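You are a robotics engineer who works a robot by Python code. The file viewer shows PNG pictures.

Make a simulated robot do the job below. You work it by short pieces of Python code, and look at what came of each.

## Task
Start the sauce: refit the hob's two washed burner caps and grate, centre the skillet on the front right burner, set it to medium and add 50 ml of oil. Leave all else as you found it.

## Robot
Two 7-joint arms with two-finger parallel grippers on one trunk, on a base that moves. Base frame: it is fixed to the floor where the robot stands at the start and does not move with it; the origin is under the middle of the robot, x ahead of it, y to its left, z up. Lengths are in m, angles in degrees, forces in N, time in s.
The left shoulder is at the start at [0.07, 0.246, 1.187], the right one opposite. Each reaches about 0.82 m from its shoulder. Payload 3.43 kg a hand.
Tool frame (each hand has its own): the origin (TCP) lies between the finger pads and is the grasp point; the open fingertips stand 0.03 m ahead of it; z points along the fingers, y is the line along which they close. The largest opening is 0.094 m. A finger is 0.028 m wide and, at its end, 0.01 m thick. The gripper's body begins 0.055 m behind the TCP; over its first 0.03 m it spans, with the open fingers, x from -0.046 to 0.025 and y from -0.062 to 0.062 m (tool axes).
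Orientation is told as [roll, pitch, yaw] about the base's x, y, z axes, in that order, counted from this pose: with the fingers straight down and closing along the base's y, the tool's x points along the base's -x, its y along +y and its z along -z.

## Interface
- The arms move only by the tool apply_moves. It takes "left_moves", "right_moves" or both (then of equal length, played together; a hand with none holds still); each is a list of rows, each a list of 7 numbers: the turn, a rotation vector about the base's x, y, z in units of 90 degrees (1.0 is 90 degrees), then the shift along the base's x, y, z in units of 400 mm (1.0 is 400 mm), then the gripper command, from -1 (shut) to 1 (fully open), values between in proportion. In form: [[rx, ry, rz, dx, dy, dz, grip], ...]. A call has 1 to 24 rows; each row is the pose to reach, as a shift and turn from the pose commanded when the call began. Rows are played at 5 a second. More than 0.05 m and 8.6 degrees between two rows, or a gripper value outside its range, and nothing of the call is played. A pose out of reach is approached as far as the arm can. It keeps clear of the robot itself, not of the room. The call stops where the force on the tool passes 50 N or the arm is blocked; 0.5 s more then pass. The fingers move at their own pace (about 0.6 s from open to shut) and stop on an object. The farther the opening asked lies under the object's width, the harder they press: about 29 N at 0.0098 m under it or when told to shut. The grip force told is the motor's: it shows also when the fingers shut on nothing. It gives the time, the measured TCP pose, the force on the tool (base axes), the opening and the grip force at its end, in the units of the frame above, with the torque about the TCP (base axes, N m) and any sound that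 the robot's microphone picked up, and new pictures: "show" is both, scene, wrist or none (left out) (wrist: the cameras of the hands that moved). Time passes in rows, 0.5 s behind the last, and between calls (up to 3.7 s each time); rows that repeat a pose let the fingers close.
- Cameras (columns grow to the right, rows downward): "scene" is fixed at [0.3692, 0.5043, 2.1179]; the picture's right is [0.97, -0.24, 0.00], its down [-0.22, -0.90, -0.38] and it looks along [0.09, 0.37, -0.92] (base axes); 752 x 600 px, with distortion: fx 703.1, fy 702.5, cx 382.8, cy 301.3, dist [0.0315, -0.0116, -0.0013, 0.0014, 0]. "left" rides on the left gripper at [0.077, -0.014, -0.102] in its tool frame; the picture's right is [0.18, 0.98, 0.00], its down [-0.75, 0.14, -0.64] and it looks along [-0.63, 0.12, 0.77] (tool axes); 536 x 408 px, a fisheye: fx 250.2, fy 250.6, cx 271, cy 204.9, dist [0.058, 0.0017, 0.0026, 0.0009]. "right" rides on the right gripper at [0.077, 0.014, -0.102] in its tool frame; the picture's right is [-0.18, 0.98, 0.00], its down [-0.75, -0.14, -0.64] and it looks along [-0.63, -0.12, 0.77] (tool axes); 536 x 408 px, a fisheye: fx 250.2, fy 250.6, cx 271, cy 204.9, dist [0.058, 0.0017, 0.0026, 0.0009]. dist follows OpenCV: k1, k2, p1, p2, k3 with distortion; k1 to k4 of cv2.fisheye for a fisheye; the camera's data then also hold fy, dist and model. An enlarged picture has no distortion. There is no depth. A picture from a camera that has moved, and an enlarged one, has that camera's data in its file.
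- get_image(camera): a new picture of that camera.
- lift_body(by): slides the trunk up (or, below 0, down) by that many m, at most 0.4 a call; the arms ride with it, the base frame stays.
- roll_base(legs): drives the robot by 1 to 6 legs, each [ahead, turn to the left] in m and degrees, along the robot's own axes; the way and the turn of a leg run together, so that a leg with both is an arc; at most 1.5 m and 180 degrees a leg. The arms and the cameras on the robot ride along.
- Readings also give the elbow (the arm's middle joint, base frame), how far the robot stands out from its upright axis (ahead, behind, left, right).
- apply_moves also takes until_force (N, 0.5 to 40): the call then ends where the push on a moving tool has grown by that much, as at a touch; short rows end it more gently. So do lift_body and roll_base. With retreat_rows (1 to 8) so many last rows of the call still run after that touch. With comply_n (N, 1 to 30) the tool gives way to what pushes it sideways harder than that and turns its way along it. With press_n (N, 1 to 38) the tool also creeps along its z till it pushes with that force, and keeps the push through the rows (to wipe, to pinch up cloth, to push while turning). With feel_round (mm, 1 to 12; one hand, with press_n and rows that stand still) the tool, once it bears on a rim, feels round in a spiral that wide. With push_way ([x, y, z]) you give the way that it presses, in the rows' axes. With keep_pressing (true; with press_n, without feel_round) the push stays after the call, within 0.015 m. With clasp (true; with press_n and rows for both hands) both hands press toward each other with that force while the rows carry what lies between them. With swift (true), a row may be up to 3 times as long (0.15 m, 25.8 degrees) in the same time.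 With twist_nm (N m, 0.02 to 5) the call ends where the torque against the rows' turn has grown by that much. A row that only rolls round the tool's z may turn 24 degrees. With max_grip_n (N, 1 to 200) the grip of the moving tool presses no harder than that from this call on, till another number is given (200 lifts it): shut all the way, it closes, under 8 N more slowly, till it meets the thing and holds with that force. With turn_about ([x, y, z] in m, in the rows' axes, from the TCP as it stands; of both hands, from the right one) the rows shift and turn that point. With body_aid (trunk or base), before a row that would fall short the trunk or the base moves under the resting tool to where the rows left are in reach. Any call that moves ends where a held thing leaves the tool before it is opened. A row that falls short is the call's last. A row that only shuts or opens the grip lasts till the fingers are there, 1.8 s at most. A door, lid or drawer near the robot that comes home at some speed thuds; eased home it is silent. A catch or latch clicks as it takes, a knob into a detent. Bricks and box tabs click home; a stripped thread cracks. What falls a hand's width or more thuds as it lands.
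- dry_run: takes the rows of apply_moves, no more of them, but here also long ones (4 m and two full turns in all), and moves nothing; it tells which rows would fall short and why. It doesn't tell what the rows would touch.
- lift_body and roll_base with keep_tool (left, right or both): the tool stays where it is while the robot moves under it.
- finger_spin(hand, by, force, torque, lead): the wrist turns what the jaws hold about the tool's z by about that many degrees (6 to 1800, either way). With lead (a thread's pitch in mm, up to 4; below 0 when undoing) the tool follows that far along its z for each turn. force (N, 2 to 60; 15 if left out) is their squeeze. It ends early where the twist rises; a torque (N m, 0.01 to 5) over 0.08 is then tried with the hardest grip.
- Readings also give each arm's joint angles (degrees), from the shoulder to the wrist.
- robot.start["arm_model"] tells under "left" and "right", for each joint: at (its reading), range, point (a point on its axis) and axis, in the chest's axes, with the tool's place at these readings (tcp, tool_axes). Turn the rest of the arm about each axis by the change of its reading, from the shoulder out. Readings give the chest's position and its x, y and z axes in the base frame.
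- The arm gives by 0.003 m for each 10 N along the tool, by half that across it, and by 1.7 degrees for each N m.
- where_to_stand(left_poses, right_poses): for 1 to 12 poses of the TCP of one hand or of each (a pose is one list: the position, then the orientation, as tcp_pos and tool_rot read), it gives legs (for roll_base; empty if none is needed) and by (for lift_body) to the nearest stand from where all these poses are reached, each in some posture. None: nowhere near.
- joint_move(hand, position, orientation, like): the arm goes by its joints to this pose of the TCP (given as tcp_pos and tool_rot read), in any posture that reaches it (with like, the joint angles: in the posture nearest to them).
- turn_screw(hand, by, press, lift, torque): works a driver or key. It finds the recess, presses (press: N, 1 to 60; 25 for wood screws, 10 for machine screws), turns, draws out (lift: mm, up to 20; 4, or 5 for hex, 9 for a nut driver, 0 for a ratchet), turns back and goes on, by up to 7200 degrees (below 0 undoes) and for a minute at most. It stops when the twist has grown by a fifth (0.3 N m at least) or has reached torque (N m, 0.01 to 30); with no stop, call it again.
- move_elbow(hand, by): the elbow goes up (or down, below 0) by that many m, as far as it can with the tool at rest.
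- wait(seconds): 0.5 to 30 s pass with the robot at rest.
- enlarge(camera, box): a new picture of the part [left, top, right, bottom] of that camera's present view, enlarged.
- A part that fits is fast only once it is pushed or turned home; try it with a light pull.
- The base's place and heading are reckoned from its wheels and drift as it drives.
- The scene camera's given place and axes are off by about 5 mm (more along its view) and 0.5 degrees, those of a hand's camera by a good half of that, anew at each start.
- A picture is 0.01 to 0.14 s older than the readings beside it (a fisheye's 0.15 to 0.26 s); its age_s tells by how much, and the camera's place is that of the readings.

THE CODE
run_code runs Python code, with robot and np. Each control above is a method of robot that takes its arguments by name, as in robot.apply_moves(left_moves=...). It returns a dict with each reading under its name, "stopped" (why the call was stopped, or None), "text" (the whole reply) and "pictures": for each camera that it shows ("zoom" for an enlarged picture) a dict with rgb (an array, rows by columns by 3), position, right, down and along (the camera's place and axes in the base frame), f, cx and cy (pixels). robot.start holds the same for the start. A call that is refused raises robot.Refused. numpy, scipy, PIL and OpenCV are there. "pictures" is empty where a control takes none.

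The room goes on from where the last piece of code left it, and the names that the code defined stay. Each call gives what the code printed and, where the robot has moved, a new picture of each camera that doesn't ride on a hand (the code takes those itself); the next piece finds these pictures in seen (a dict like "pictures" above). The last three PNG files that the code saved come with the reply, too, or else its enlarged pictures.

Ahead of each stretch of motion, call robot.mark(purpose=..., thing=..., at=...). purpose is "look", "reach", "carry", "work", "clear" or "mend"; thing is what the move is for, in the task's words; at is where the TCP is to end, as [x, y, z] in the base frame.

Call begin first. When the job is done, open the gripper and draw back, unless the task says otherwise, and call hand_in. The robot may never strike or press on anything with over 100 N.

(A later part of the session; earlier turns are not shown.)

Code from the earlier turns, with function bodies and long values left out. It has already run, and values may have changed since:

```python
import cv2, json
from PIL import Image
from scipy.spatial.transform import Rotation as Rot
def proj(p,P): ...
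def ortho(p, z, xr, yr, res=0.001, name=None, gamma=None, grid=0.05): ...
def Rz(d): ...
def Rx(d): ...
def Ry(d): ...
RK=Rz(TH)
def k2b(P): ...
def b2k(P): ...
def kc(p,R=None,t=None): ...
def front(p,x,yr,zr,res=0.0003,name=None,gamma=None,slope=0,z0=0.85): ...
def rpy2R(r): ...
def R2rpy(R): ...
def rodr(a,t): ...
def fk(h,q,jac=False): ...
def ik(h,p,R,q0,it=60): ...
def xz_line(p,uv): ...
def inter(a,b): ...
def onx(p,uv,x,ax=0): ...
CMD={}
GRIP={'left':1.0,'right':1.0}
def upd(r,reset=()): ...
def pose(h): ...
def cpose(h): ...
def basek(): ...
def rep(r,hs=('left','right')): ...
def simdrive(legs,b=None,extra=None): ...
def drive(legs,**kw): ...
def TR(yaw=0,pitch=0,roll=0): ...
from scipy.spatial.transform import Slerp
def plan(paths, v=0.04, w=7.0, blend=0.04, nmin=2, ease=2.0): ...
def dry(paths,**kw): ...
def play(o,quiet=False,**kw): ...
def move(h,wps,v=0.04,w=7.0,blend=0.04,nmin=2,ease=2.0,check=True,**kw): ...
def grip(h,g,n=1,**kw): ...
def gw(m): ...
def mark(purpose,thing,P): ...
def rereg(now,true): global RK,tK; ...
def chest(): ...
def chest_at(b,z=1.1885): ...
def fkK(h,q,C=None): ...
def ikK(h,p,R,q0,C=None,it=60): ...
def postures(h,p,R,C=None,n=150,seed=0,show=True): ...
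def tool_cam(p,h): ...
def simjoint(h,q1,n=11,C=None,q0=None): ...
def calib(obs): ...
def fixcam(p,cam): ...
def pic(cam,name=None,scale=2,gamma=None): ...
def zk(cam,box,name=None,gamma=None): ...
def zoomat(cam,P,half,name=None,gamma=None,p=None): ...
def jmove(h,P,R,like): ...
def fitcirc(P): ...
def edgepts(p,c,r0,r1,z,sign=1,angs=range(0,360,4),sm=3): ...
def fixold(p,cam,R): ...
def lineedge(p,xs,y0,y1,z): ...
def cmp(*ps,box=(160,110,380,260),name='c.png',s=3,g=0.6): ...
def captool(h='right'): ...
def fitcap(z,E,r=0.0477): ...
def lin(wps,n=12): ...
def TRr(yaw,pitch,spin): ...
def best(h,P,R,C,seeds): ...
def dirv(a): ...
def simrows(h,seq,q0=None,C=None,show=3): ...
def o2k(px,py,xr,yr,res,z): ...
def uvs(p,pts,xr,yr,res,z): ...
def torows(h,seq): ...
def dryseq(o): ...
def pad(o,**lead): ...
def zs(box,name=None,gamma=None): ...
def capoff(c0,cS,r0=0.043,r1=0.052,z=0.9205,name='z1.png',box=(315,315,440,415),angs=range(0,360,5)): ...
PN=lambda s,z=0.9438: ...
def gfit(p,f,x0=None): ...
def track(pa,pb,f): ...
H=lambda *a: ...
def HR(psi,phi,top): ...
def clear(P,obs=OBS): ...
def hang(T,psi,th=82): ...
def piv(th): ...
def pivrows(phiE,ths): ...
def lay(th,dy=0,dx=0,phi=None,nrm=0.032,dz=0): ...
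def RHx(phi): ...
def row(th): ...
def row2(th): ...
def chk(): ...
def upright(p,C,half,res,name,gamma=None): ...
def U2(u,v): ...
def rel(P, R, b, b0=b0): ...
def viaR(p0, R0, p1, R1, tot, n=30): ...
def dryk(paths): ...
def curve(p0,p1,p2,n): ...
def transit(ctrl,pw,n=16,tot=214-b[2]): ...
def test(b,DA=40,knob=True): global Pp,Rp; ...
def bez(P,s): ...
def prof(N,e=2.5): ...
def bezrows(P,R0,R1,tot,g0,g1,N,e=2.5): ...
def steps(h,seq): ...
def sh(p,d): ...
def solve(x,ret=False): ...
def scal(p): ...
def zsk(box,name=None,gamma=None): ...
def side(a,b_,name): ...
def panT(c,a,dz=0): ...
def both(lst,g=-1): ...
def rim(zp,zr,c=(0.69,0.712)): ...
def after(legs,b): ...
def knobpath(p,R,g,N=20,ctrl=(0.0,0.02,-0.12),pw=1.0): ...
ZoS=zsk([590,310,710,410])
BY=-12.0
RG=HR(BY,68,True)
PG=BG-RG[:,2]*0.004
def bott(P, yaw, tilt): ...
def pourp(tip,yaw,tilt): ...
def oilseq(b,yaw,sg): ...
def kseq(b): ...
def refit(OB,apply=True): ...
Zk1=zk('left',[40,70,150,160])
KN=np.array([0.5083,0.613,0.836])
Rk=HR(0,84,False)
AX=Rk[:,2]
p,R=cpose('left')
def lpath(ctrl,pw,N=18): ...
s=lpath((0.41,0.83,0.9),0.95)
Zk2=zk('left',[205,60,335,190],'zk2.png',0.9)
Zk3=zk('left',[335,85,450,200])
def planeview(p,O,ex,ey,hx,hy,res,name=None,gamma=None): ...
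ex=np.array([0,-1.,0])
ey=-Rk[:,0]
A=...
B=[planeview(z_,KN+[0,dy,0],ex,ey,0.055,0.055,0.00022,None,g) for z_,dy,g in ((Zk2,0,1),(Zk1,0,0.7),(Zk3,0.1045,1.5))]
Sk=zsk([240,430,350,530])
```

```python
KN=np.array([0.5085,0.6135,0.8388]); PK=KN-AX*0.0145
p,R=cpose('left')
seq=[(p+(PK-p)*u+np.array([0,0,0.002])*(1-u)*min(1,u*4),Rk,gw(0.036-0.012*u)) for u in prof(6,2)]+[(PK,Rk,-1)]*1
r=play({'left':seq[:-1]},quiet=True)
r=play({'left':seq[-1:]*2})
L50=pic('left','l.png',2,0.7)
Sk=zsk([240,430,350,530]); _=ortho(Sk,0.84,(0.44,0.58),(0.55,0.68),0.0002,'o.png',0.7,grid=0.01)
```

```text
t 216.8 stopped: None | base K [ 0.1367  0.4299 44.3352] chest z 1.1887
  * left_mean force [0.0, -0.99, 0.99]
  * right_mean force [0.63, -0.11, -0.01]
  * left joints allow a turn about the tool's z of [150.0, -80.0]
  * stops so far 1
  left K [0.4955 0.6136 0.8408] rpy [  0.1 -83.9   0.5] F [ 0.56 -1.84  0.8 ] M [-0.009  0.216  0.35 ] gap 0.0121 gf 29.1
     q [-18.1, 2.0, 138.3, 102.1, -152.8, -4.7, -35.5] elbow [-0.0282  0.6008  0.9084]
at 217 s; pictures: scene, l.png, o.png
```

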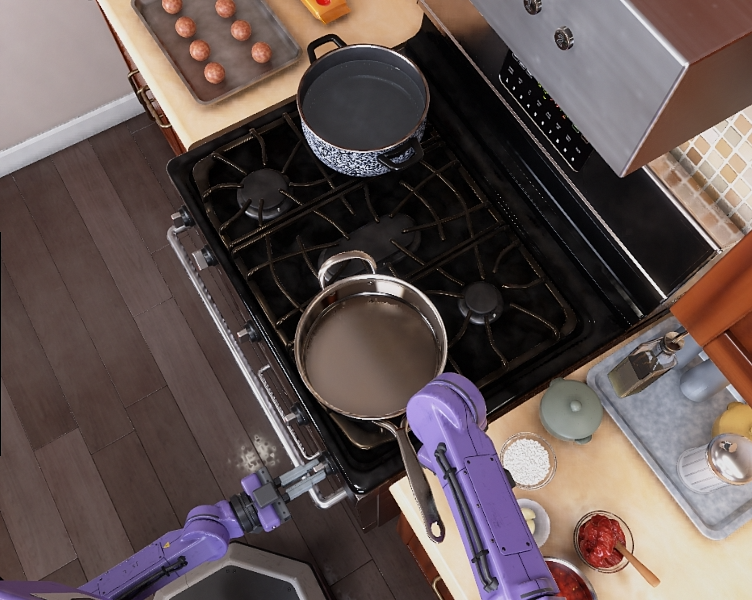

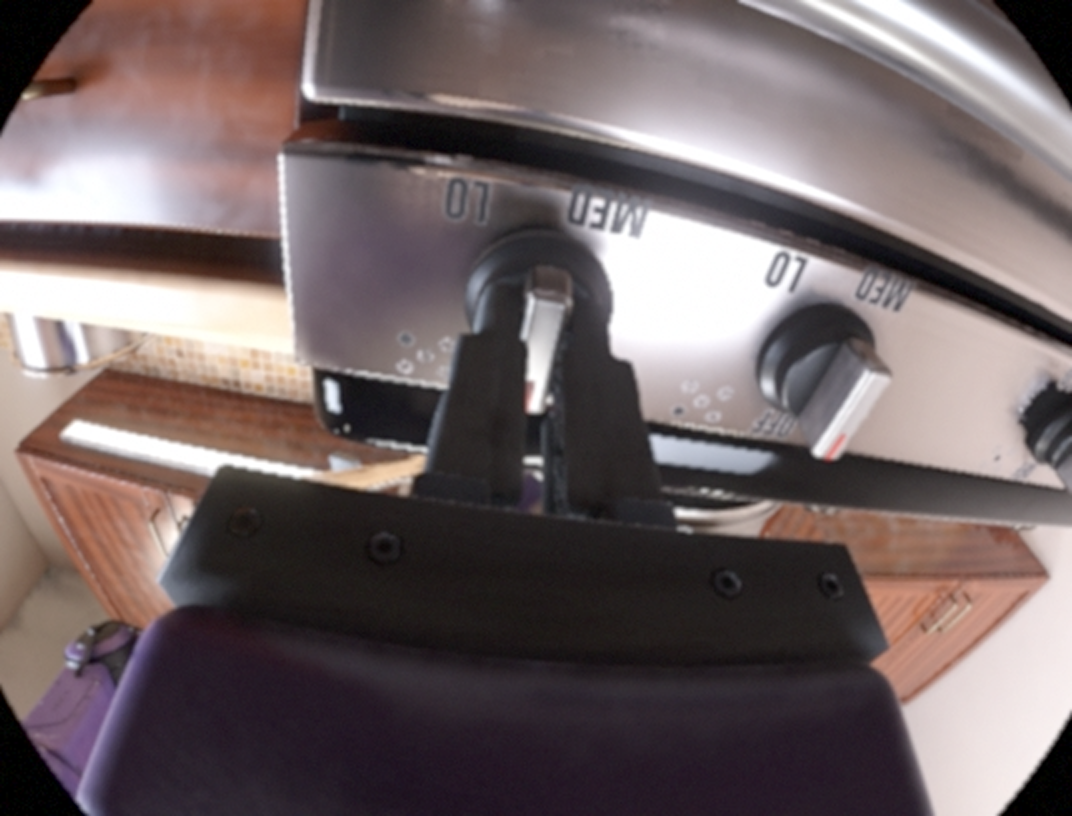

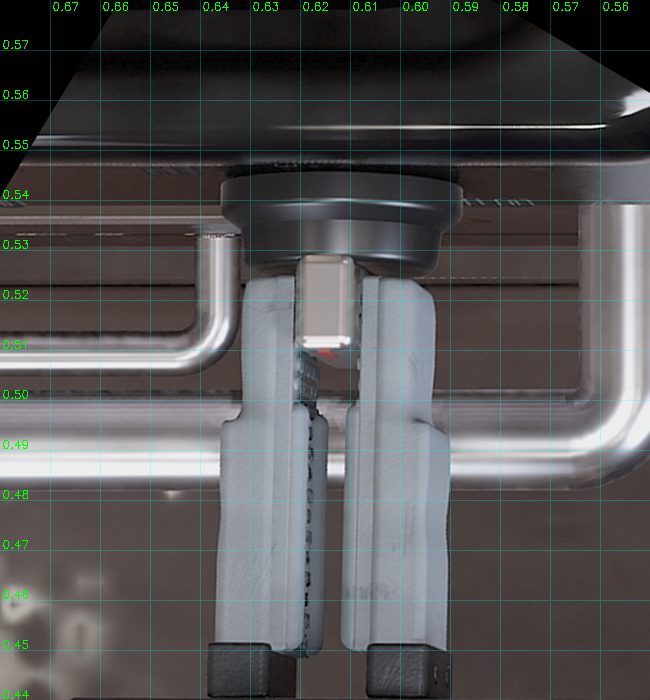

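```python
mark('work','front right burner knob',PK)
p0_=pose('left')[0]
seq=[(PK,Rk@Rz(-a),-1) for a in (0,0,0,0,3,8,15,23,31,39,46,50,50,50,50,50)]
r=robot.apply_moves(left_moves=torows('left',seq),press_n=12,keep_pressing=True,twist_nm=0.6); upd(r); rep(r,('left',)); print(r['text'])
print('travel',(pose('left')[0]-p0_)@AX)
L51=pic('left','l.png',2,0.7)
Sk=zsk([240,430,350,530]); _=ortho(Sk,0.84,(0.44,0.58),(0.55,0.68),0.0002,'o.png',0.7,grid=0.01)
```

```text
t 220.2 stopped: None | base K [ 0.1367  0.4299 44.3352] chest z 1.1887
  * left_mean force [-11.5, -3.41, 1.59]
  * left_still pressing with 12
  * right_mean force [-0.28, 0.06, -0.12]
  * left joints allow a turn about the tool's z of [200.0, -40.0]
  * stops so far 1
  left K [0.4957 0.614  0.8406] rpy [-82.1 -40.   85.3] F [-12.09  -1.94   1.  ] M [ 0.058 -0.123  0.23 ] gap 0.0121 gf 29.4
     q [-20.0, -0.8, 140.8, 101.7, -127.2, -7.2, -13.1] elbow [-0.0246  0.5844  0.9067]
time_s: 220.2
left_tcp_pos: [0.4732, 0.7488, 0.8406]
left_tool_rot: [-82.1, -40.0, 96.3]
left_ft_force: [-11.5, -4.2, 1.0]
left_mean force: [-11.5, -3.41, 1.59]
left_still pressing with: 12
left_moment: [0.08, -0.11, 0.23]
left_finger_gap: 0.0121
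left_grasp_force: 29.4
left_joint angles: [-20.0, -0.8, 140.8, 101.7, -127.2, -7.2, -13.1]
left_elbow: [-0.032, 0.6208, 0.9067]
right_tcp_pos: [0.6914, 0.656, 1.1058]
right_tool_rot: [0.0, 12.0, 124.3]
right_ft_force: [-0.3, 0.0, 1.2]
right_mean force: [-0.28, 0.06, -0.12]
right_moment: [-0.01, 0.02, -0.01]
right_finger_gap: 0.0461
right_grasp_force: 0.0
right_joint angles: [159.1, 53.8, 24.6, 112.2, -32.3, -105.6, -1.7]
right_elbow: [0.639, 0.3611, 1.347]
left joints allow a turn about the tool's z of: [200.0, -40.0]
trunk travel left (down, up): [-0.768, 0.072]
robot x, y, heading: [0.1558, 0.4998, 55.3]
stands out: [0.506, 0.272, 0.313, 0.552]
chest position: [0.1552, 0.4987, 1.1887]
chest axes: [[0.5711, 0.8209, 0.0015], [-0.8209, 0.5711, -0.001], [-0.0017, -0.0006, 1.0]]
stops so far: 1
travel 0.00019420762915308388
at 220 s; pictures: scene, l.png, o.png
```

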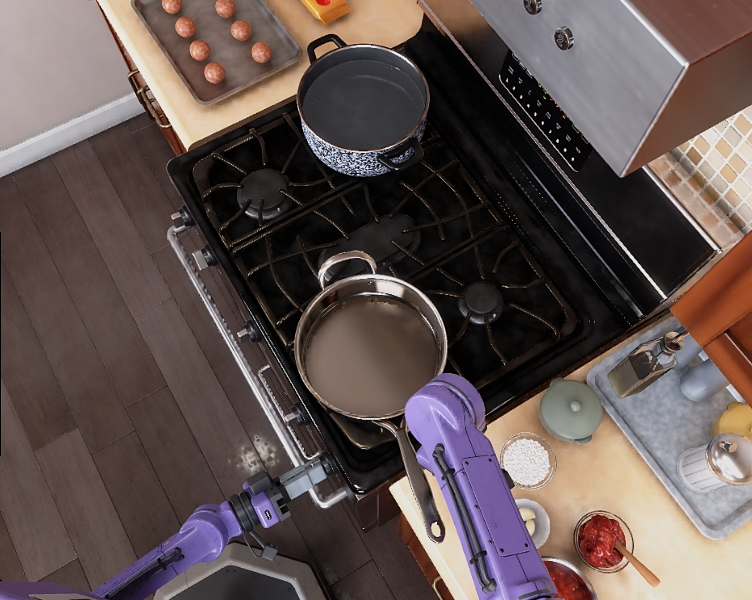

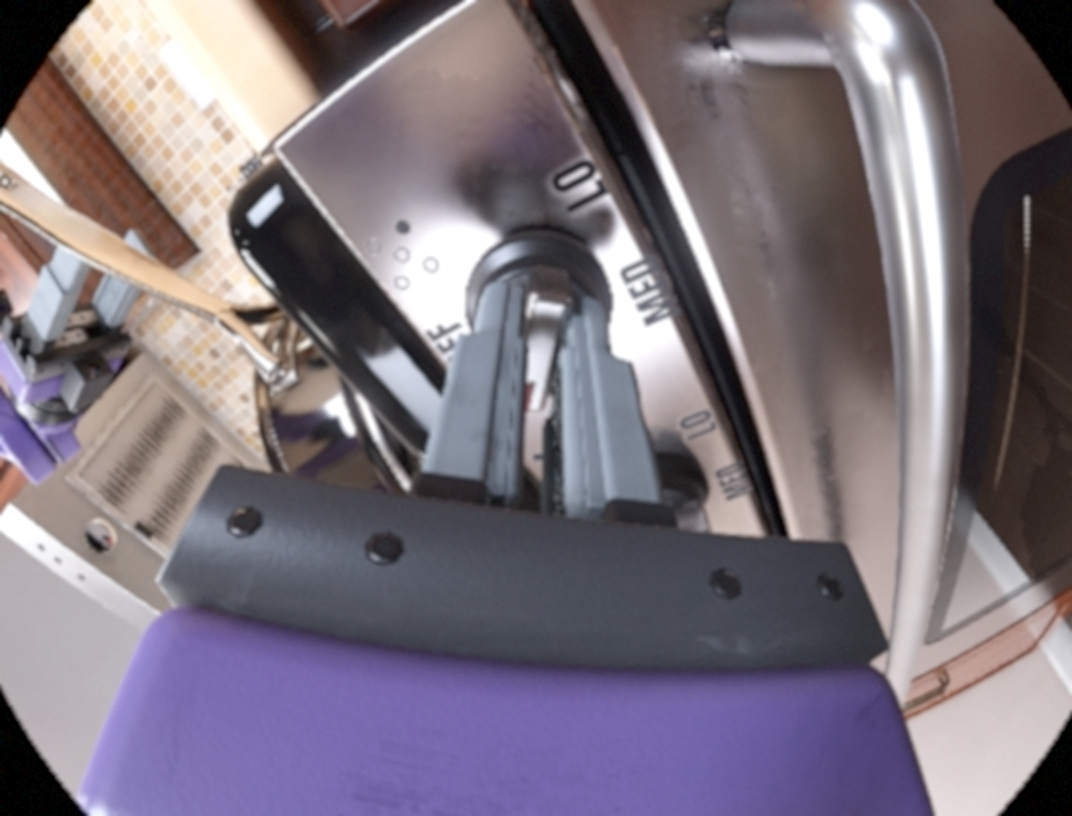

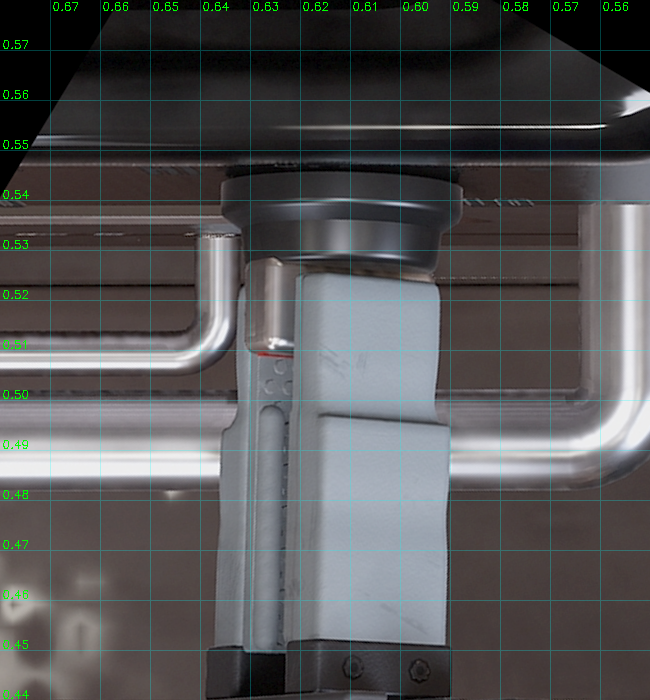

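```python
CMD['left']=(k2b(PK+AX*0.004),RK@Rk@Rz(-50))
seq=[(PK+AX*0.004*max(0,1-(i+1)/2),Rk@Rz(-(50+107.5*u)),-1) for i,u in enumerate(prof(16,2.5))]
print(steps('left',seq))
if dryseq({'left':seq}):
    r=play({'left':seq},twist_nm=0.6); print([l for l in r['text'].split('\n') if 'sound' in l or 'click' in l or 'heard' in l])
    Rm=pose('left')[1]; print('angle',np.degrees(Rot.from_matrix(Rk.T@Rm).as_rotvec()))
    L52=pic('left','l.png',2,0.7)
```

```text
(np.float64(0.0020000000000000057), np.float64(7.904411764705915))
dry 16 rows: every row is in reach
t 223.8 stopped: None | base K [ 0.1367  0.4299 44.3352] chest z 1.188
  * left joints allow a turn about the tool's z of [300.0, 0.0]
  * stops so far 1
  left K [0.4954 0.6137 0.8398] rpy [-75.4  66.4 103.7] F [-3.3 -1.8 -0.5] M [ 0.038 -0.17   0.16 ] gap 0.0122 gf 29.2
     q [-23.0, -4.3, 143.9, 101.7, -110.4, -11.3, 75.6] elbow [-0.023   0.5603  0.917 ]
[]
angle [   0.1995   -0.4809 -157.1134]
at 224 s; pictures: scene, l.png
```

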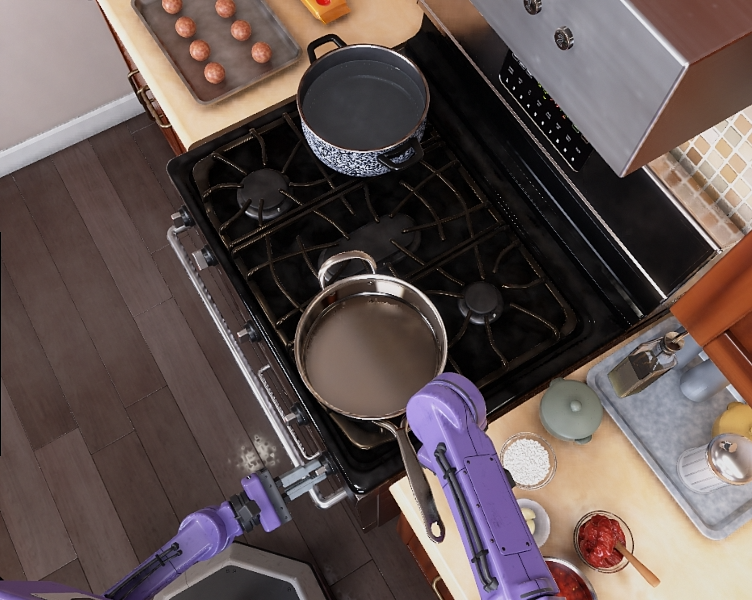

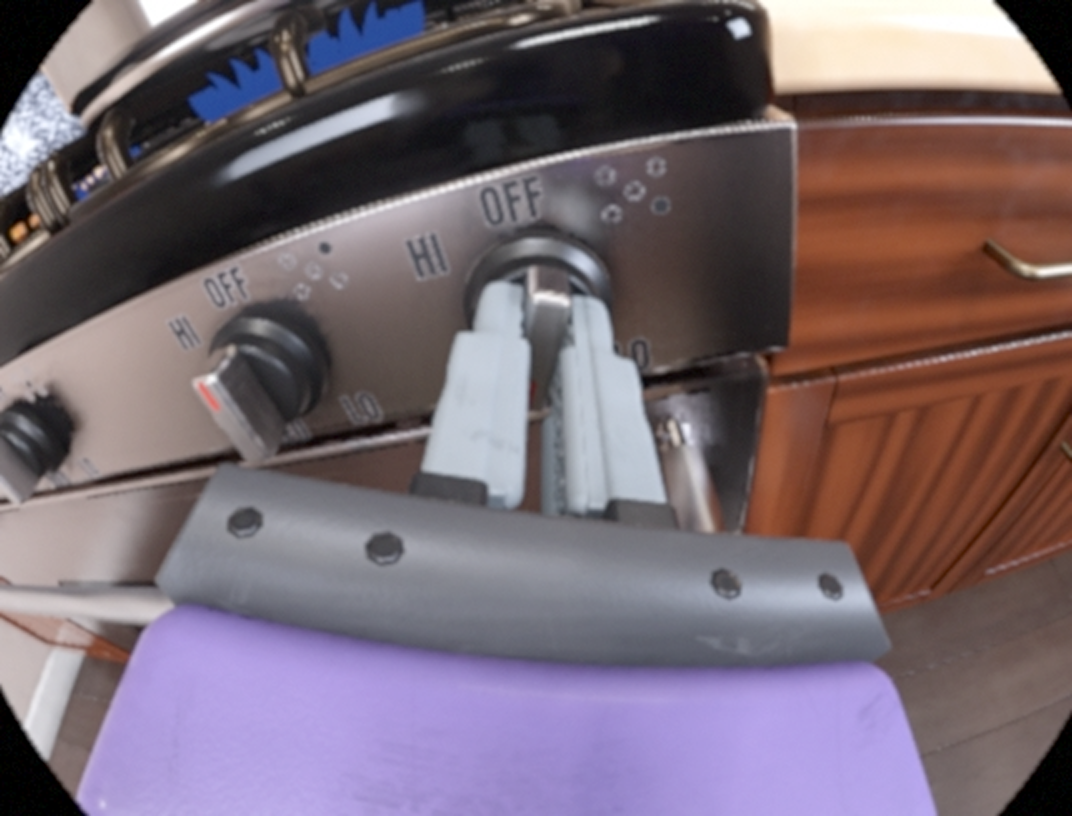

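```python
pL,RL=cpose('left')
sl=[(pL,RL,gw(0.03))]*2+[(pL-AX*0.075*u,RL,gw(0.03+0.02*u)) for u in prof(6,2)]
p,R=cpose('right')
sr=bezrows([p,(0.80,0.47,1.16),PG-RG[:,2]*0.16,PG-RG[:,2]*0.085],R,RG,0,GRIP['right'],gw(0.08),23)
o=pad({'left':sl,'right':sr},right=1); print(steps('right',sr))
ext=[(PG,RG),(PG+[0,0,0.1],RG),pourp((0.76,0.68,1.26),10,-35),pourp((0.69,0.712,1.16),30,-70),pourp((0.69,0.712,1.08),30,-95),pourp((0.69,0.712,1.04),30,-115),pourp((0.69,0.712,1.04),30,-135)]
oo=simrows('right',sr+lin([sr[-1][:2]]+ext,4),show=4)
if dryseq(pad({'left':o['left'][::2],'right':o['right'][::2]+[(*x,0) for x in ext]})):
    mark('reach','oil bottle',PG)
    r=play(o)
    L53=pic('left','l.png',2,0.7); R53=pic('right','r.png',2,0.8)
```

```text
(np.float64(0.013960081629426753), np.float64(3.727634466423164))
0 [0.697 0.48  1.107] q [ 159.   54.   25.  112.  -32. -106.   -2.] elbow [0.581 0.201 1.349] wrist [0.68  0.517 1.293] e 0.000
4 [0.744 0.478 1.123] q [ 156.   51.   27.  107.  -40. -109.  -10.] elbow [0.584 0.218 1.354] wrist [0.695 0.53  1.299] e 0.000
8 [0.8   0.479 1.126] q [ 150.   50.   29.  102.  -54. -108.  -20.] elbow [0.595 0.234 1.347] wrist [0.715 0.541 1.285] e 0.000
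12 [0.854 0.483 1.115] q [ 143.   50.   31.   98.  -72. -102.  -30.] elbow [0.608 0.247 1.331] wrist [0.737 0.546 1.251] e 0.000
16 [0.906 0.486 1.096] q [136.  50.  30.  95. -92. -93. -39.] elbow [0.619 0.257 1.312] wrist [0.76  0.542 1.203] e 0.000
20 [0.957 0.483 1.073] q [ 130.   50.   27.   90. -113.  -81.  -44.] elbow [0.629 0.265 1.292] wrist [0.788 0.524 1.15 ] e 0.000
24 [1.006 0.473 1.052] q [ 122.   48.   27.   78. -119.  -69.  -49.] elbow [0.637 0.283 1.274] wrist [0.834 0.51  1.124] e 0.000
28 [1.044 0.465 1.086] q [ 121.   46.   28.   68. -116.  -62.  -60.] elbow [0.637 0.292 1.274] wrist [0.872 0.501 1.158] e 0.000
32 [0.905 0.531 1.14 ] q [ 139.   45.   26.  100. -110.  -87.  -61.] elbow [0.611 0.269 1.332] wrist [0.728 0.556 1.202] e 0.000
36 [0.758 0.595 1.127] q [ 142.   31.   28.  122. -104. -105.  -70.] elbow [0.584 0.323 1.373] wrist [0.573 0.588 1.166] e 0.000
40 [0.752 0.589 1.102] q [ 140.   26.   20.  125. -114. -109.  -84.] elbow [0.579 0.351 1.372] wrist [0.564 0.562 1.111] e 0.000
44 [0.751 0.591 1.096] q [ 136.   18.   16.  123. -111. -118.  -92.] elbow [0.57  0.392 1.367] wrist [0.564 0.562 1.078] e 0.000
48 [0.741 0.609 1.12 ] q [ 137.   11.   15.  123. -109. -122. -105.] elbow [0.548 0.416 1.377] wrist [0.559 0.571 1.08 ] e 0.000
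50 [0.734 0.621 1.141] q [ 139.    8.   14.  123. -110. -121. -114.] elbow [0.534 0.422 1.387] wrist [0.556 0.576 1.09 ] e 0.000
dry 19 rows: every row is in reach
t 230.2 stopped: None | base K [ 0.1367  0.4299 44.3352] chest z 1.1881
  * left joints allow a turn about the tool's z of [300.0, -110.0]
  * right joints allow a turn about the tool's z of [230.0, -140.0]
  * stops so far 1
  left K [0.4228 0.614  0.8478] rpy [-75.   66.4 103.7] F [-0.94 -0.63  0.8 ] M [ 0.012  0.008 -0.01 ] gap 0.0486 gf 0.1
     q [-30.3, 10.0, 141.8, 114.3, -104.5, -6.0, 72.9] elbow [-0.0962  0.5915  0.9293]
  right K [0.9673 0.4821 1.0663] rpy [  0.   68.  167.9] F [ 0.37 -0.17 -0.2 ] M [ 0.039 -0.008  0.02 ] gap 0.0783 gf 0.0
     q [128.5, 49.2, 25.3, 88.4, -116.7, -77.5, -44.4] elbow [0.6287 0.2687 1.2933]
at 230 s; pictures: scene, l.png, r.png
```

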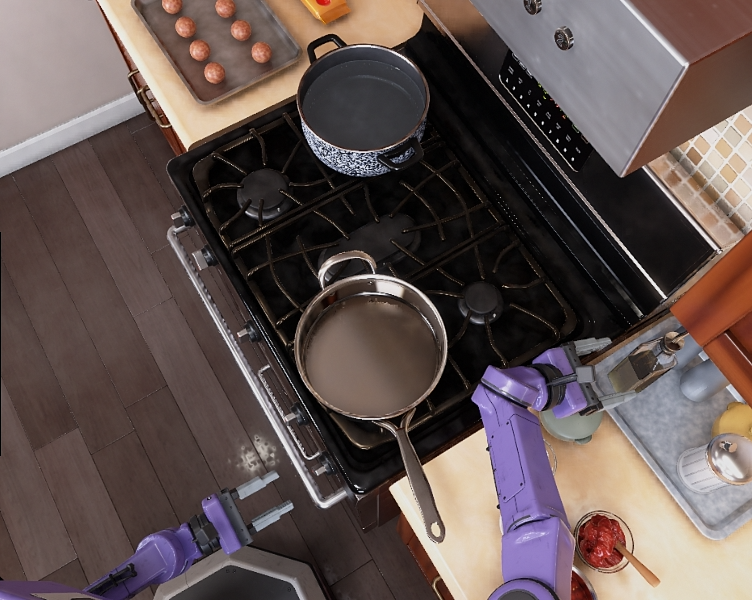

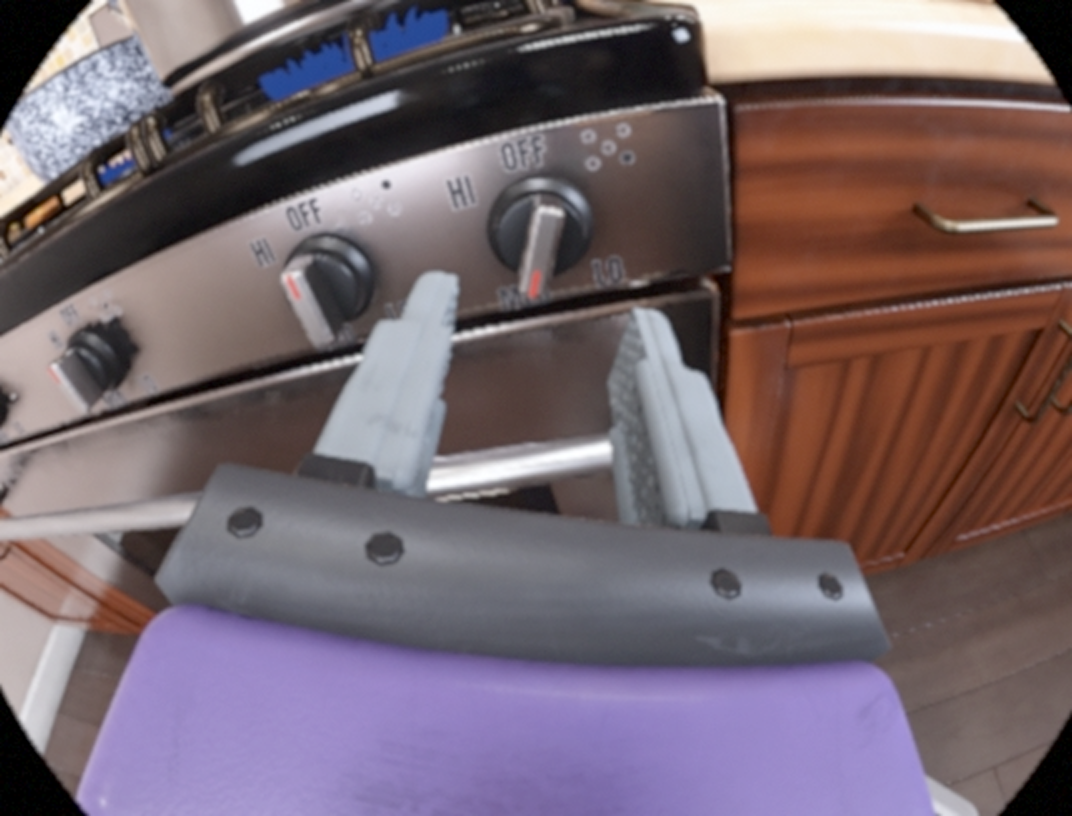

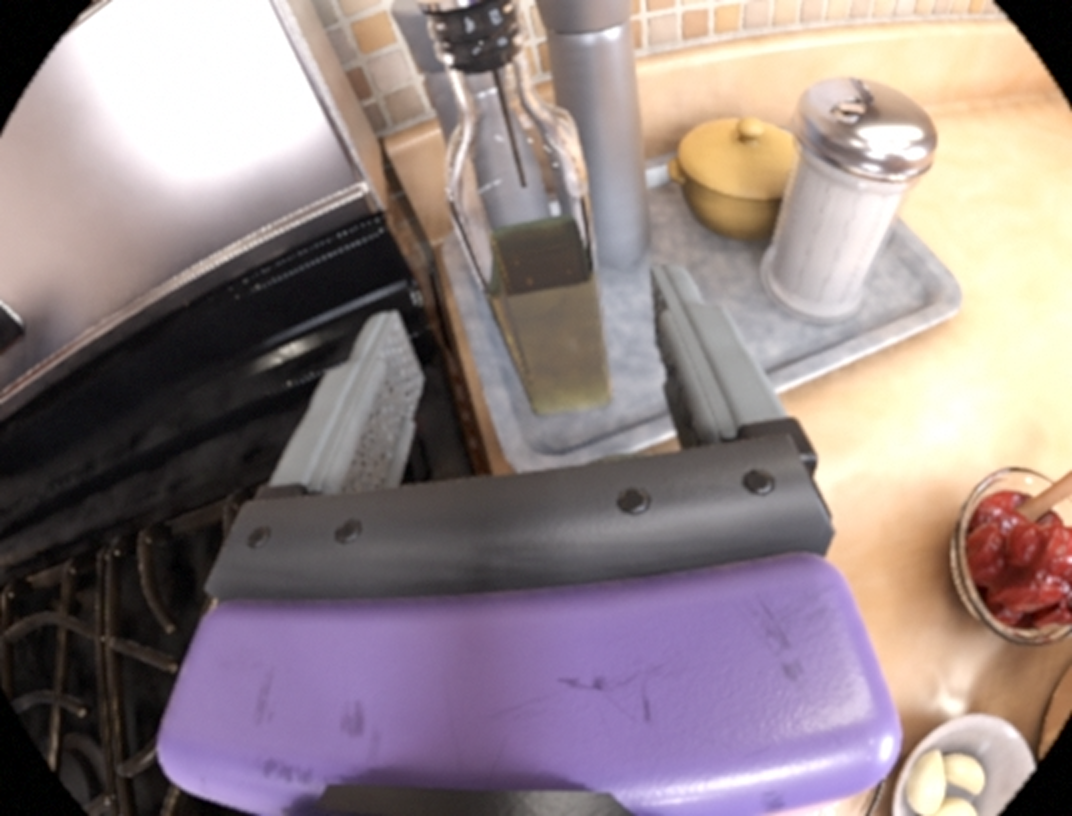

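```python
L53=pic('left'); R53=pic('right')
Zk4=zk('left',[215,55,335,175]); 
Image.fromarray(np.hstack([planeview(Zk4,KN+AX*0.036,ex,ey,0.055,0.055,0.00025,None,0.7),planeview(Zk4,KN,ex,ey,0.055,0.055,0.00025,None,0.7)])).save('f.png')
Zo1=zk('right',[225,85,315,175],'zo1.png',0.8); Zo1b=zk('right',[170,0,380,215])
_=ortho(Zo1,1.026,(1.00,1.10),(0.41,0.51),0.00016,'o1.png',0.7,grid=0.01); _=ortho(ZoS,1.026,(1.00,1.10),(0.41,0.51),0.00016,'o2.png',0.6,grid=0.01); side('o1.png','o2.png','o.png')
```

```text
at 230 s; pictures: f.png, zo1.png, o.png
```

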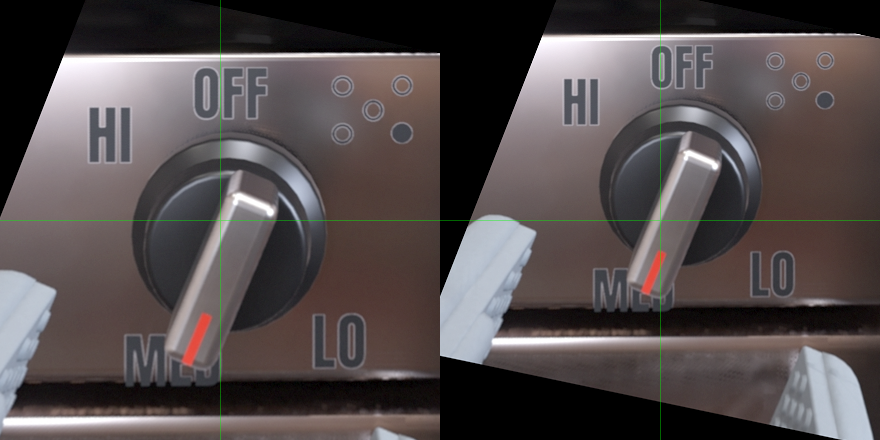

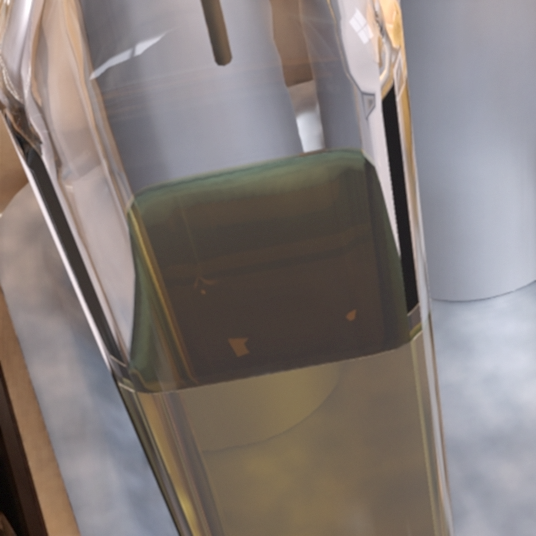

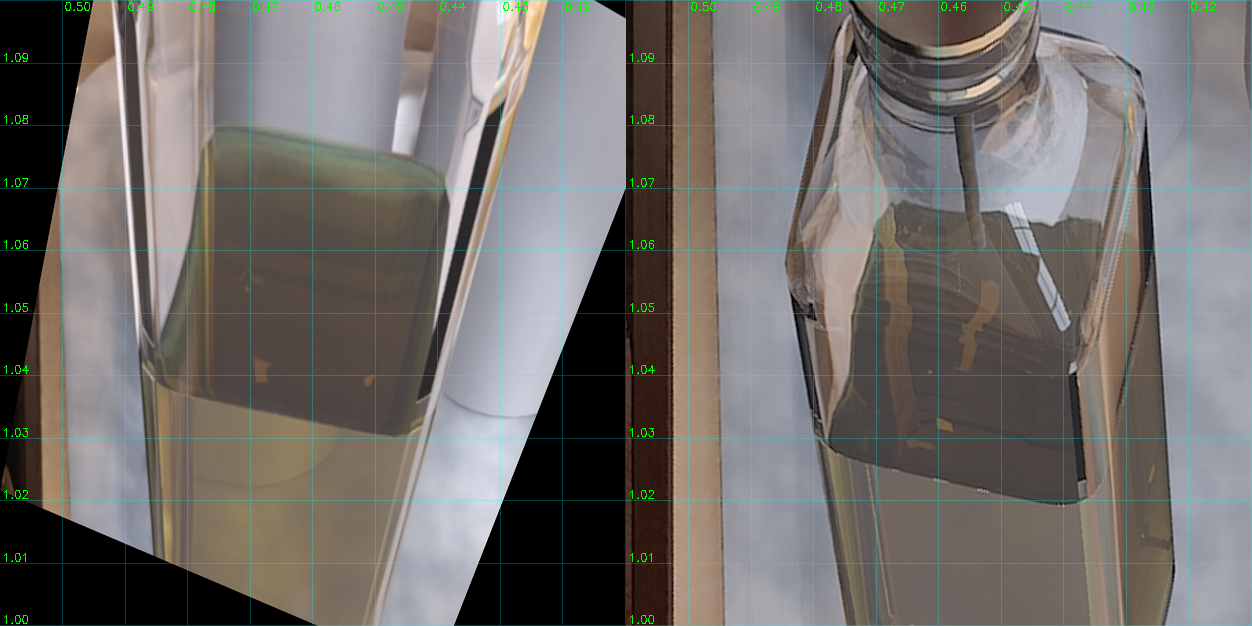

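```python
So=zsk([560,310,700,420],'so.png',0.8)
_=ortho(Zo1b,0.918,(0.97,1.10),(0.40,0.52),0.0002,'o1.png',0.7,grid=0.01); _=ortho(ZoS,0.918,(0.97,1.10),(0.40,0.52),0.0002,'o2.png',0.6,grid=0.01); side('o1.png','o2.png','o.png')
p,R=pose('right')
im=(255*(np.asarray(So['rgb'])/255.)**0.8).astype(np.uint8).copy()
for sy in(-1,1):
    for sx in(-1,1):
        for t in (0,0.01):
            u=proj(So,p+R@[0.014*sx,sy*(0.0392+t),0.03]); cv2.circle(im,(int(u[0]),int(u[1])),2,(255,0,0),-1)
Image.fromarray(im).save('so.png'); print(R53['position'])
```

```text
[0.8968 0.4776 1.1779]
at 230 s; pictures: o.png, so.png
```

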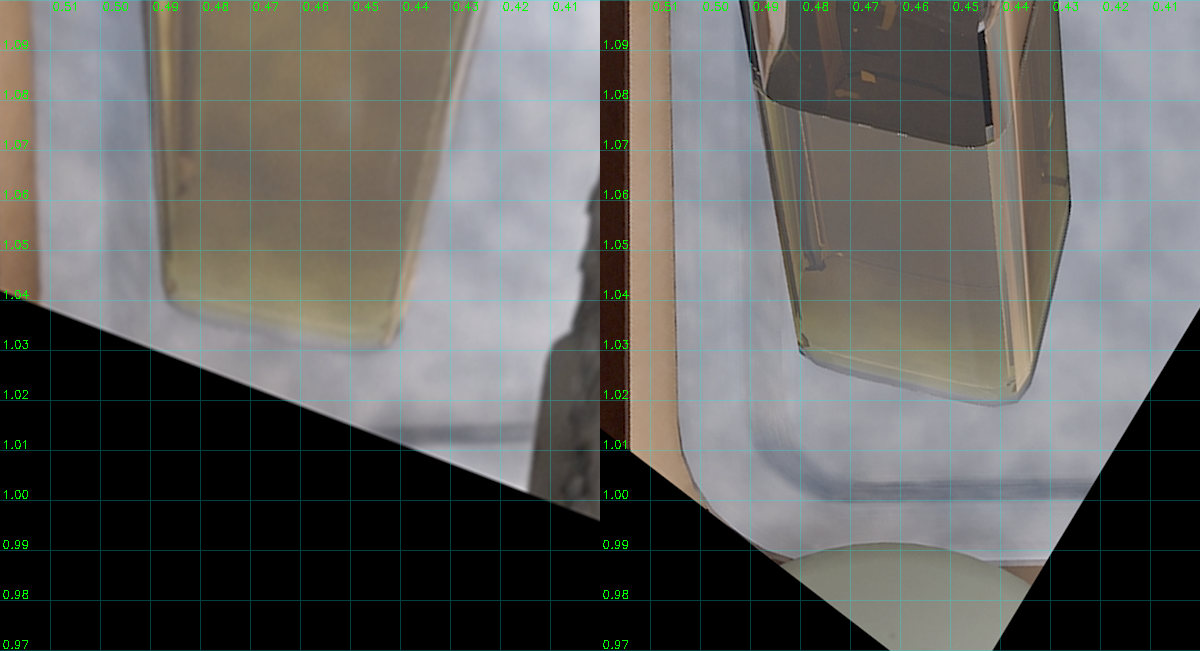

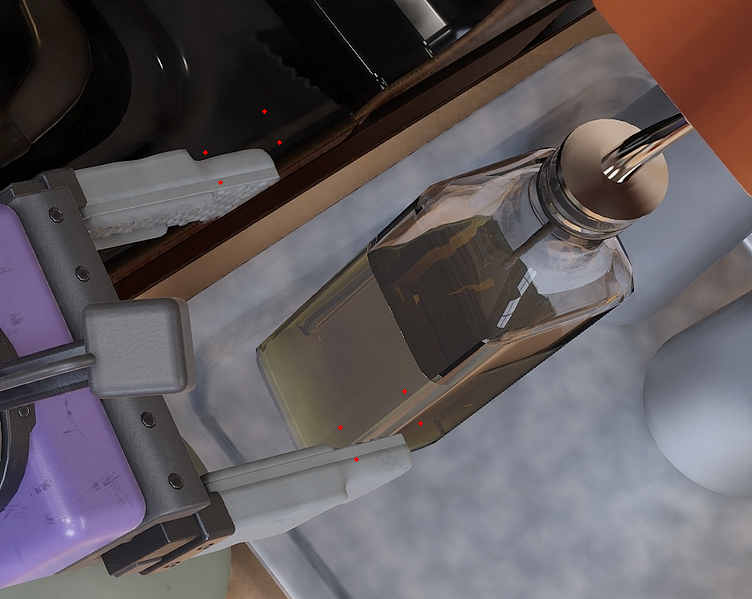

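```python
BG=np.array([1.056,0.4595,1.022]); TIPL=np.array([0.004,0,1.179-1.022]); RL_=Rz(-BY)@RG; GO=0.007
PG=BG-RG[:,2]*GO
def Rbot(yaw,tilt): return Rz(yaw)@Rx(-tilt)@Rz(float(np.interp(tilt,[0,50,90,120,140],[0,0,13,28,36])))
def bp(P,yaw,tilt,g=-1):
    R=Rbot(yaw,tilt)@RL_; return (np.array(P)-R[:,2]*GO,R,g)
PAN=np.array([0.691,0.716,0]); YP=22.0
def pp(tilt):
    Rb=Rbot(YP,tilt); t=Rb@TIPL; t90=Rbot(YP,max(tilt,85))@TIPL
    P=PAN-np.r_[t90[:2],0]; P[2]=np.interp(tilt,[50,90,120,140],[1.135,1.122,1.128,1.16]); return bp(P,YP,tilt)
def boxpts(x,y,z,n=5): return np.array([[a,b,c] for a in np.linspace(*x,n) for b in np.linspace(*y,n) for c in np.linspace(*z,n)])
HP=np.r_[boxpts((-0.05,0.03),(-0.062,0.062),(-0.14,-0.055),7),boxpts((0.06,0.10),(-0.01,0.035),(-0.125,-0.085)),boxpts((-0.05,0.05),(-0.05,0.05),(-0.24,-0.14)),boxpts((-0.014,0.014),(-0.04,0.04),(-0.055,0.03))]
BP=(boxpts((-0.024,0.024),(-0.024,0.024),(-0.104,0.055),6))@RL_+[0,0,GO]
def pancl(p,R):
    P=np.r_[HP,BP]@R.T+p; d=P[:,:2]-PAN[:2]; r=np.linalg.norm(d,axis=1)
    rimd=np.hypot(r-0.126,P[:,2]-1.015).min()
    u=np.array([np.cos(np.radians(256.8)),np.sin(np.radians(256.8))]); rr=np.linspace(0.13,0.33,21); Hh=np.c_[PAN[:2]+rr[:,None]*u,np.interp(rr,[0.13,0.15,0.21,0.27,0.33],[1.0,1.013,1.035,1.047,1.052])]
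    return round(rimd,3),round(np.linalg.norm(P[:,None]-Hh[None],axis=2).min()-0.013,3),round(clear(P,{'g':(0.93,0.467,0.06,0.995)})['g'],3)
def carry_rows(N=16):
    pe,Re,_=pp(50); Pe=pe+Re[:,2]*GO; out=[]
    C=[BG,BG+[0,0,0.085],np.array([0.98,0.58,1.135]),Pe]
    for x,u in zip(bezrows(C,np.eye(3),np.eye(3),0,0,0,N,3.5),prof(N,3.5)):
        w=np.clip((u-0.12)/0.88,0,1); out.append(bp(x[0],BY+(YP-BY)*w,50*w**1.2))
    return out
cr=carry_rows(); allr=[(PG,RG,0)]+cr+[pp(t) for t in range(60,141,10)]
oo=simrows('right',allr,show=0)
for x,o_ in zip(allr,oo): print(x[0].round(3),pancl(*x[:2]),o_[0].round(0),o_[1][5].round(3),'%.3f'%o_[2])
dryseq({'right':allr})
```

```text
[1.05  0.461 1.025] (np.float64(0.095), np.float64(0.157), 0.004) [ 113.   44.   27.   64. -120.  -58.  -53.] [0.877 0.497 1.096] 0.000
[1.05  0.461 1.029] (np.float64(0.098), np.float64(0.158), 0.008) [ 113.   44.   27.   64. -120.  -58.  -53.] [0.877 0.498 1.1  ] 0.000
[1.048 0.463 1.042] (np.float64(0.104), np.float64(0.159), 0.021) [ 115.   45.   27.   65. -119.  -59.  -55.] [0.876 0.499 1.113] 0.000
[1.043 0.47  1.062] (np.float64(0.114), np.float64(0.16), 0.033) [ 118.   45.   27.   67. -117.  -61.  -56.] [0.871 0.506 1.133] 0.000
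[1.029 0.485 1.085] (np.float64(0.123), np.float64(0.158), 0.017) [ 123.   45.   27.   71. -116.  -64.  -59.] [0.855 0.517 1.156] 0.000
[1.008 0.502 1.101] (np.float64(0.124), np.float64(0.153), 0.001) [ 126.   45.   27.   77. -115.  -67.  -62.] [0.834 0.529 1.172] 0.000
[0.985 0.518 1.112] (np.float64(0.116), np.float64(0.146), 0.01) [ 130.   45.   27.   82. -114.  -70.  -64.] [0.81  0.54  1.182] 0.000
[0.958 0.532 1.12 ] (np.float64(0.106), np.float64(0.138), 0.016) [ 133.   44.   26.   88. -113.  -74.  -66.] [0.782 0.55  1.189] 0.000
[0.93  0.544 1.126] (np.float64(0.096), np.float64(0.128), 0.023) [ 136.   44.   26.   94. -112.  -78.  -67.] [0.753 0.558 1.194] 0.000
[0.901 0.553 1.13 ] (np.float64(0.086), np.float64(0.116), 0.029) [ 139.   43.   25.  100. -112.  -81.  -68.] [0.723 0.563 1.196] 0.000
[0.871 0.56  1.133] (np.float64(0.076), np.float64(0.103), 0.035) [ 142.   42.   25.  106. -111.  -85.  -69.] [0.692 0.566 1.196] 0.000
[0.841 0.565 1.135] (np.float64(0.068), np.float64(0.086), 0.045) [ 144.   41.   24.  112. -110.  -89.  -70.] [0.66  0.567 1.195] 0.000
[0.81  0.568 1.136] (np.float64(0.064), np.float64(0.072), 0.059) [ 146.   40.   24.  117. -108.  -93.  -71.] [0.629 0.565 1.192] 0.000
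[0.779 0.57  1.137] (np.float64(0.063), np.float64(0.058), 0.077) [ 148.   38.   24.  123. -107.  -96.  -71.] [0.596 0.561 1.189] 0.000
[0.757 0.57  1.137] (np.float64(0.063), np.float64(0.049), 0.091) [ 150.   36.   24.  127. -106.  -99.  -71.] [0.574 0.557 1.185] 0.000
[0.744 0.569 1.137] (np.float64(0.064), np.float64(0.044), 0.1) [ 150.   35.   24.  129. -105. -101.  -71.] [0.56  0.554 1.183] 0.000
[0.739 0.569 1.137] (np.float64(0.065), np.float64(0.042), 0.103) [ 151.   35.   24.  130. -105. -101.  -71.] [0.555 0.553 1.182] 0.000
[0.739 0.569 1.133] (np.float64(0.069), np.float64(0.036), 0.101) [ 150.   33.   23.  130. -104. -101.  -79.] [0.555 0.556 1.178] 0.000
[0.739 0.569 1.13 ] (np.float64(0.069), np.float64(0.033), 0.104) [ 150.   31.   23.  129. -102. -102.  -88.] [0.554 0.559 1.173] 0.000
[0.739 0.569 1.127] (np.float64(0.065), np.float64(0.033), 0.11) [ 149.   28.   22.  128. -100. -102.  -96.] [0.554 0.564 1.168] 0.000
[0.739 0.569 1.123] (np.float64(0.057), np.float64(0.037), 0.12) [ 148.   25.   22.  127.  -98. -103. -104.] [0.554 0.571 1.163] 0.000
[0.738 0.572 1.126] (np.float64(0.056), np.float64(0.048), 0.137) [ 148.   23.   23.  125.  -93. -104. -115.] [0.553 0.583 1.167] 0.000
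[0.736 0.579 1.127] (np.float64(0.057), np.float64(0.049), 0.156) [ 146.   19.   24.  122.  -86. -106. -125.] [0.552 0.602 1.168] 0.000
[0.732 0.591 1.129] (np.float64(0.059), np.float64(0.051), 0.173) [ 144.   14.   26.  117.  -79. -110. -133.] [0.549 0.628 1.165] 0.000
[0.726 0.606 1.145] (np.float64(0.074), np.float64(0.068), 0.192) [ 143.    9.   27.  112.  -71. -115. -142.] [0.544 0.656 1.171] 0.000
[0.719 0.625 1.16 ] (np.float64(0.077), np.float64(0.088), 0.215) [ 141.    3.   28.  105.  -64. -121. -149.] [0.54  0.688 1.172] 0.000
dry 26 rows: every row is in reach
at 230 s; pictures: scene
```

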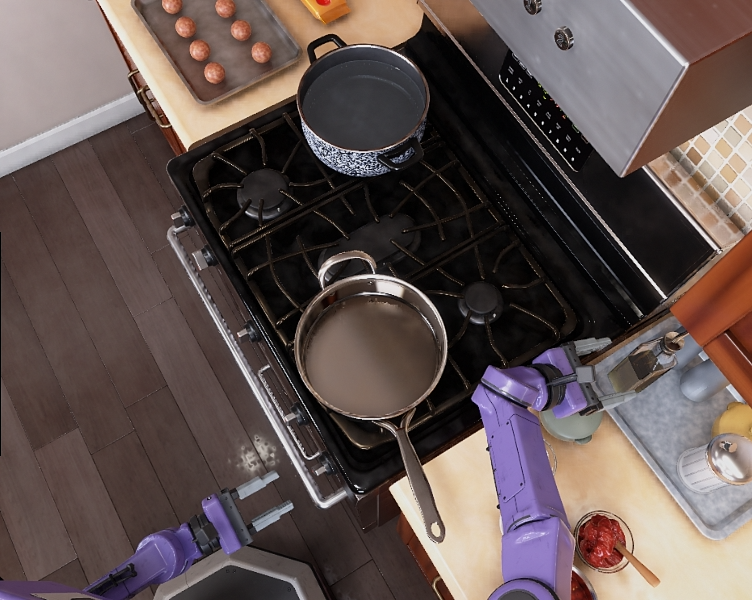

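```python
YP=35.0
def pp(tilt):
    t90=Rbot(YP,max(tilt,85))@TIPL
    P=PAN-0.045*(Rz(YP)@[0,1,0])-np.r_[t90[:2],0]+(Rz(YP)@[0,1,0])*np.interp(tilt,[50,85],[0.015,0]); P[2]=np.interp(tilt,[50,90,120,140],[1.13,1.112,1.124,1.155]); return bp(P,YP,tilt)
def carry_rows(N=15):
    pe,Re,_=pp(50); Pe=pe+Re[:,2]*GO; out=[]
    C=[BG,BG+[0,0,0.11],np.array([1.02,0.58,1.15]),Pe]
    for x,u in zip(bezrows(C,np.eye(3),np.eye(3),0,0,0,N,3.5),prof(N,3.5)):
        w=np.clip((u-0.12)/0.88,0,1); out.append(bp(x[0],BY+(YP-BY)*w,50*w**1.2))
    return out
cr=carry_rows(); allr=[(PG,RG,0)]+cr+[pp(t) for t in range(60,141,10)]
oo=simrows('right',allr,show=0)
for x,o_ in list(zip(allr,oo))[::2]: print(x[0].round(3),[float(v) for v in pancl(*x[:2])],o_[0].round(0),o_[1][5].round(3),'%.3f'%o_[2])
if dryseq({'right':allr}):
    p,R=cpose('right')
    mark('reach','oil bottle',PG)
    r=play({'right':[(p+(PG-p)*u,RG,gw(0.08-0.012*u**2)) for u in prof(8,2.5)]})
    R54=pic('right','r.png',2,0.8)
```

```text
[1.05  0.461 1.025] [0.095, 0.157, 0.004] [ 113.   44.   27.   64. -120.  -58.  -53.] [0.877 0.497 1.096] 0.000
[1.049 0.462 1.042] [0.106, 0.16, 0.022] [ 115.   45.   27.   65. -119.  -59.  -55.] [0.877 0.499 1.114] 0.000
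[1.04  0.48  1.092] [0.135, 0.173, 0.03] [ 123.   46.   27.   69. -117.  -60.  -63.] [0.866 0.507 1.163] 0.000
[1.005 0.516 1.126] [0.139, 0.166, 0.027] [ 131.   46.   26.   79. -117.  -62.  -73.] [0.829 0.526 1.196] 0.000
[0.952 0.545 1.138] [0.116, 0.135, 0.035] [ 138.   46.   24.   92. -119.  -66.  -78.] [0.774 0.537 1.205] 0.000
[0.891 0.559 1.139] [0.092, 0.1, 0.041] [ 145.   48.   21.  106. -123.  -71.  -82.] [0.712 0.534 1.2  ] 0.000
[0.828 0.561 1.135] [0.077, 0.06, 0.049] [ 152.   49.   17.  120. -129.  -76.  -86.] [0.651 0.518 1.188] 0.000
[0.793 0.559 1.132] [0.076, 0.04, 0.06] [ 156.   50.   14.  128. -132.  -80.  -88.] [0.617 0.504 1.179] 0.000
[0.791 0.555 1.127] [0.077, 0.033, 0.06] [ 157.   46.   11.  129. -133.  -79.  -95.] [0.614 0.501 1.171] 0.000
[0.796 0.549 1.118] [0.064, 0.035, 0.076] [ 156.   39.    8.  128. -132.  -80. -108.] [0.616 0.502 1.16 ] 0.000
[0.796 0.549 1.118] [0.066, 0.038, 0.105] [ 154.   29.    7.  127. -124.  -81. -123.] [0.613 0.518 1.159] 0.000
[0.784 0.566 1.125] [0.058, 0.044, 0.124] [ 151.   16.   11.  122. -107.  -85. -140.] [0.598 0.561 1.161] 0.000
[0.764 0.597 1.155] [0.074, 0.073, 0.169] [ 149.    3.   15.  116.  -89.  -94. -156.] [0.576 0.617 1.167] 0.000
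dry 25 rows: every row is in reach
t 232.1 stopped: None | base K [ 0.1367  0.4299 44.3352] chest z 1.189
  * right joints allow a turn about the tool's z of [240.0, -130.0]
  * stops so far 1
  right K [1.05   0.4623 1.0232] rpy [  0.4  67.9 168.5] F [-0.57 -0.3   0.7 ] M [0.006 0.029 0.02 ] gap 0.068 gf 0.0
     q [112.3, 43.9, 26.9, 63.3, -119.8, -57.6, -52.9] elbow [0.6479 0.3132 1.2481]
at 232 s; pictures: scene, r.png
```

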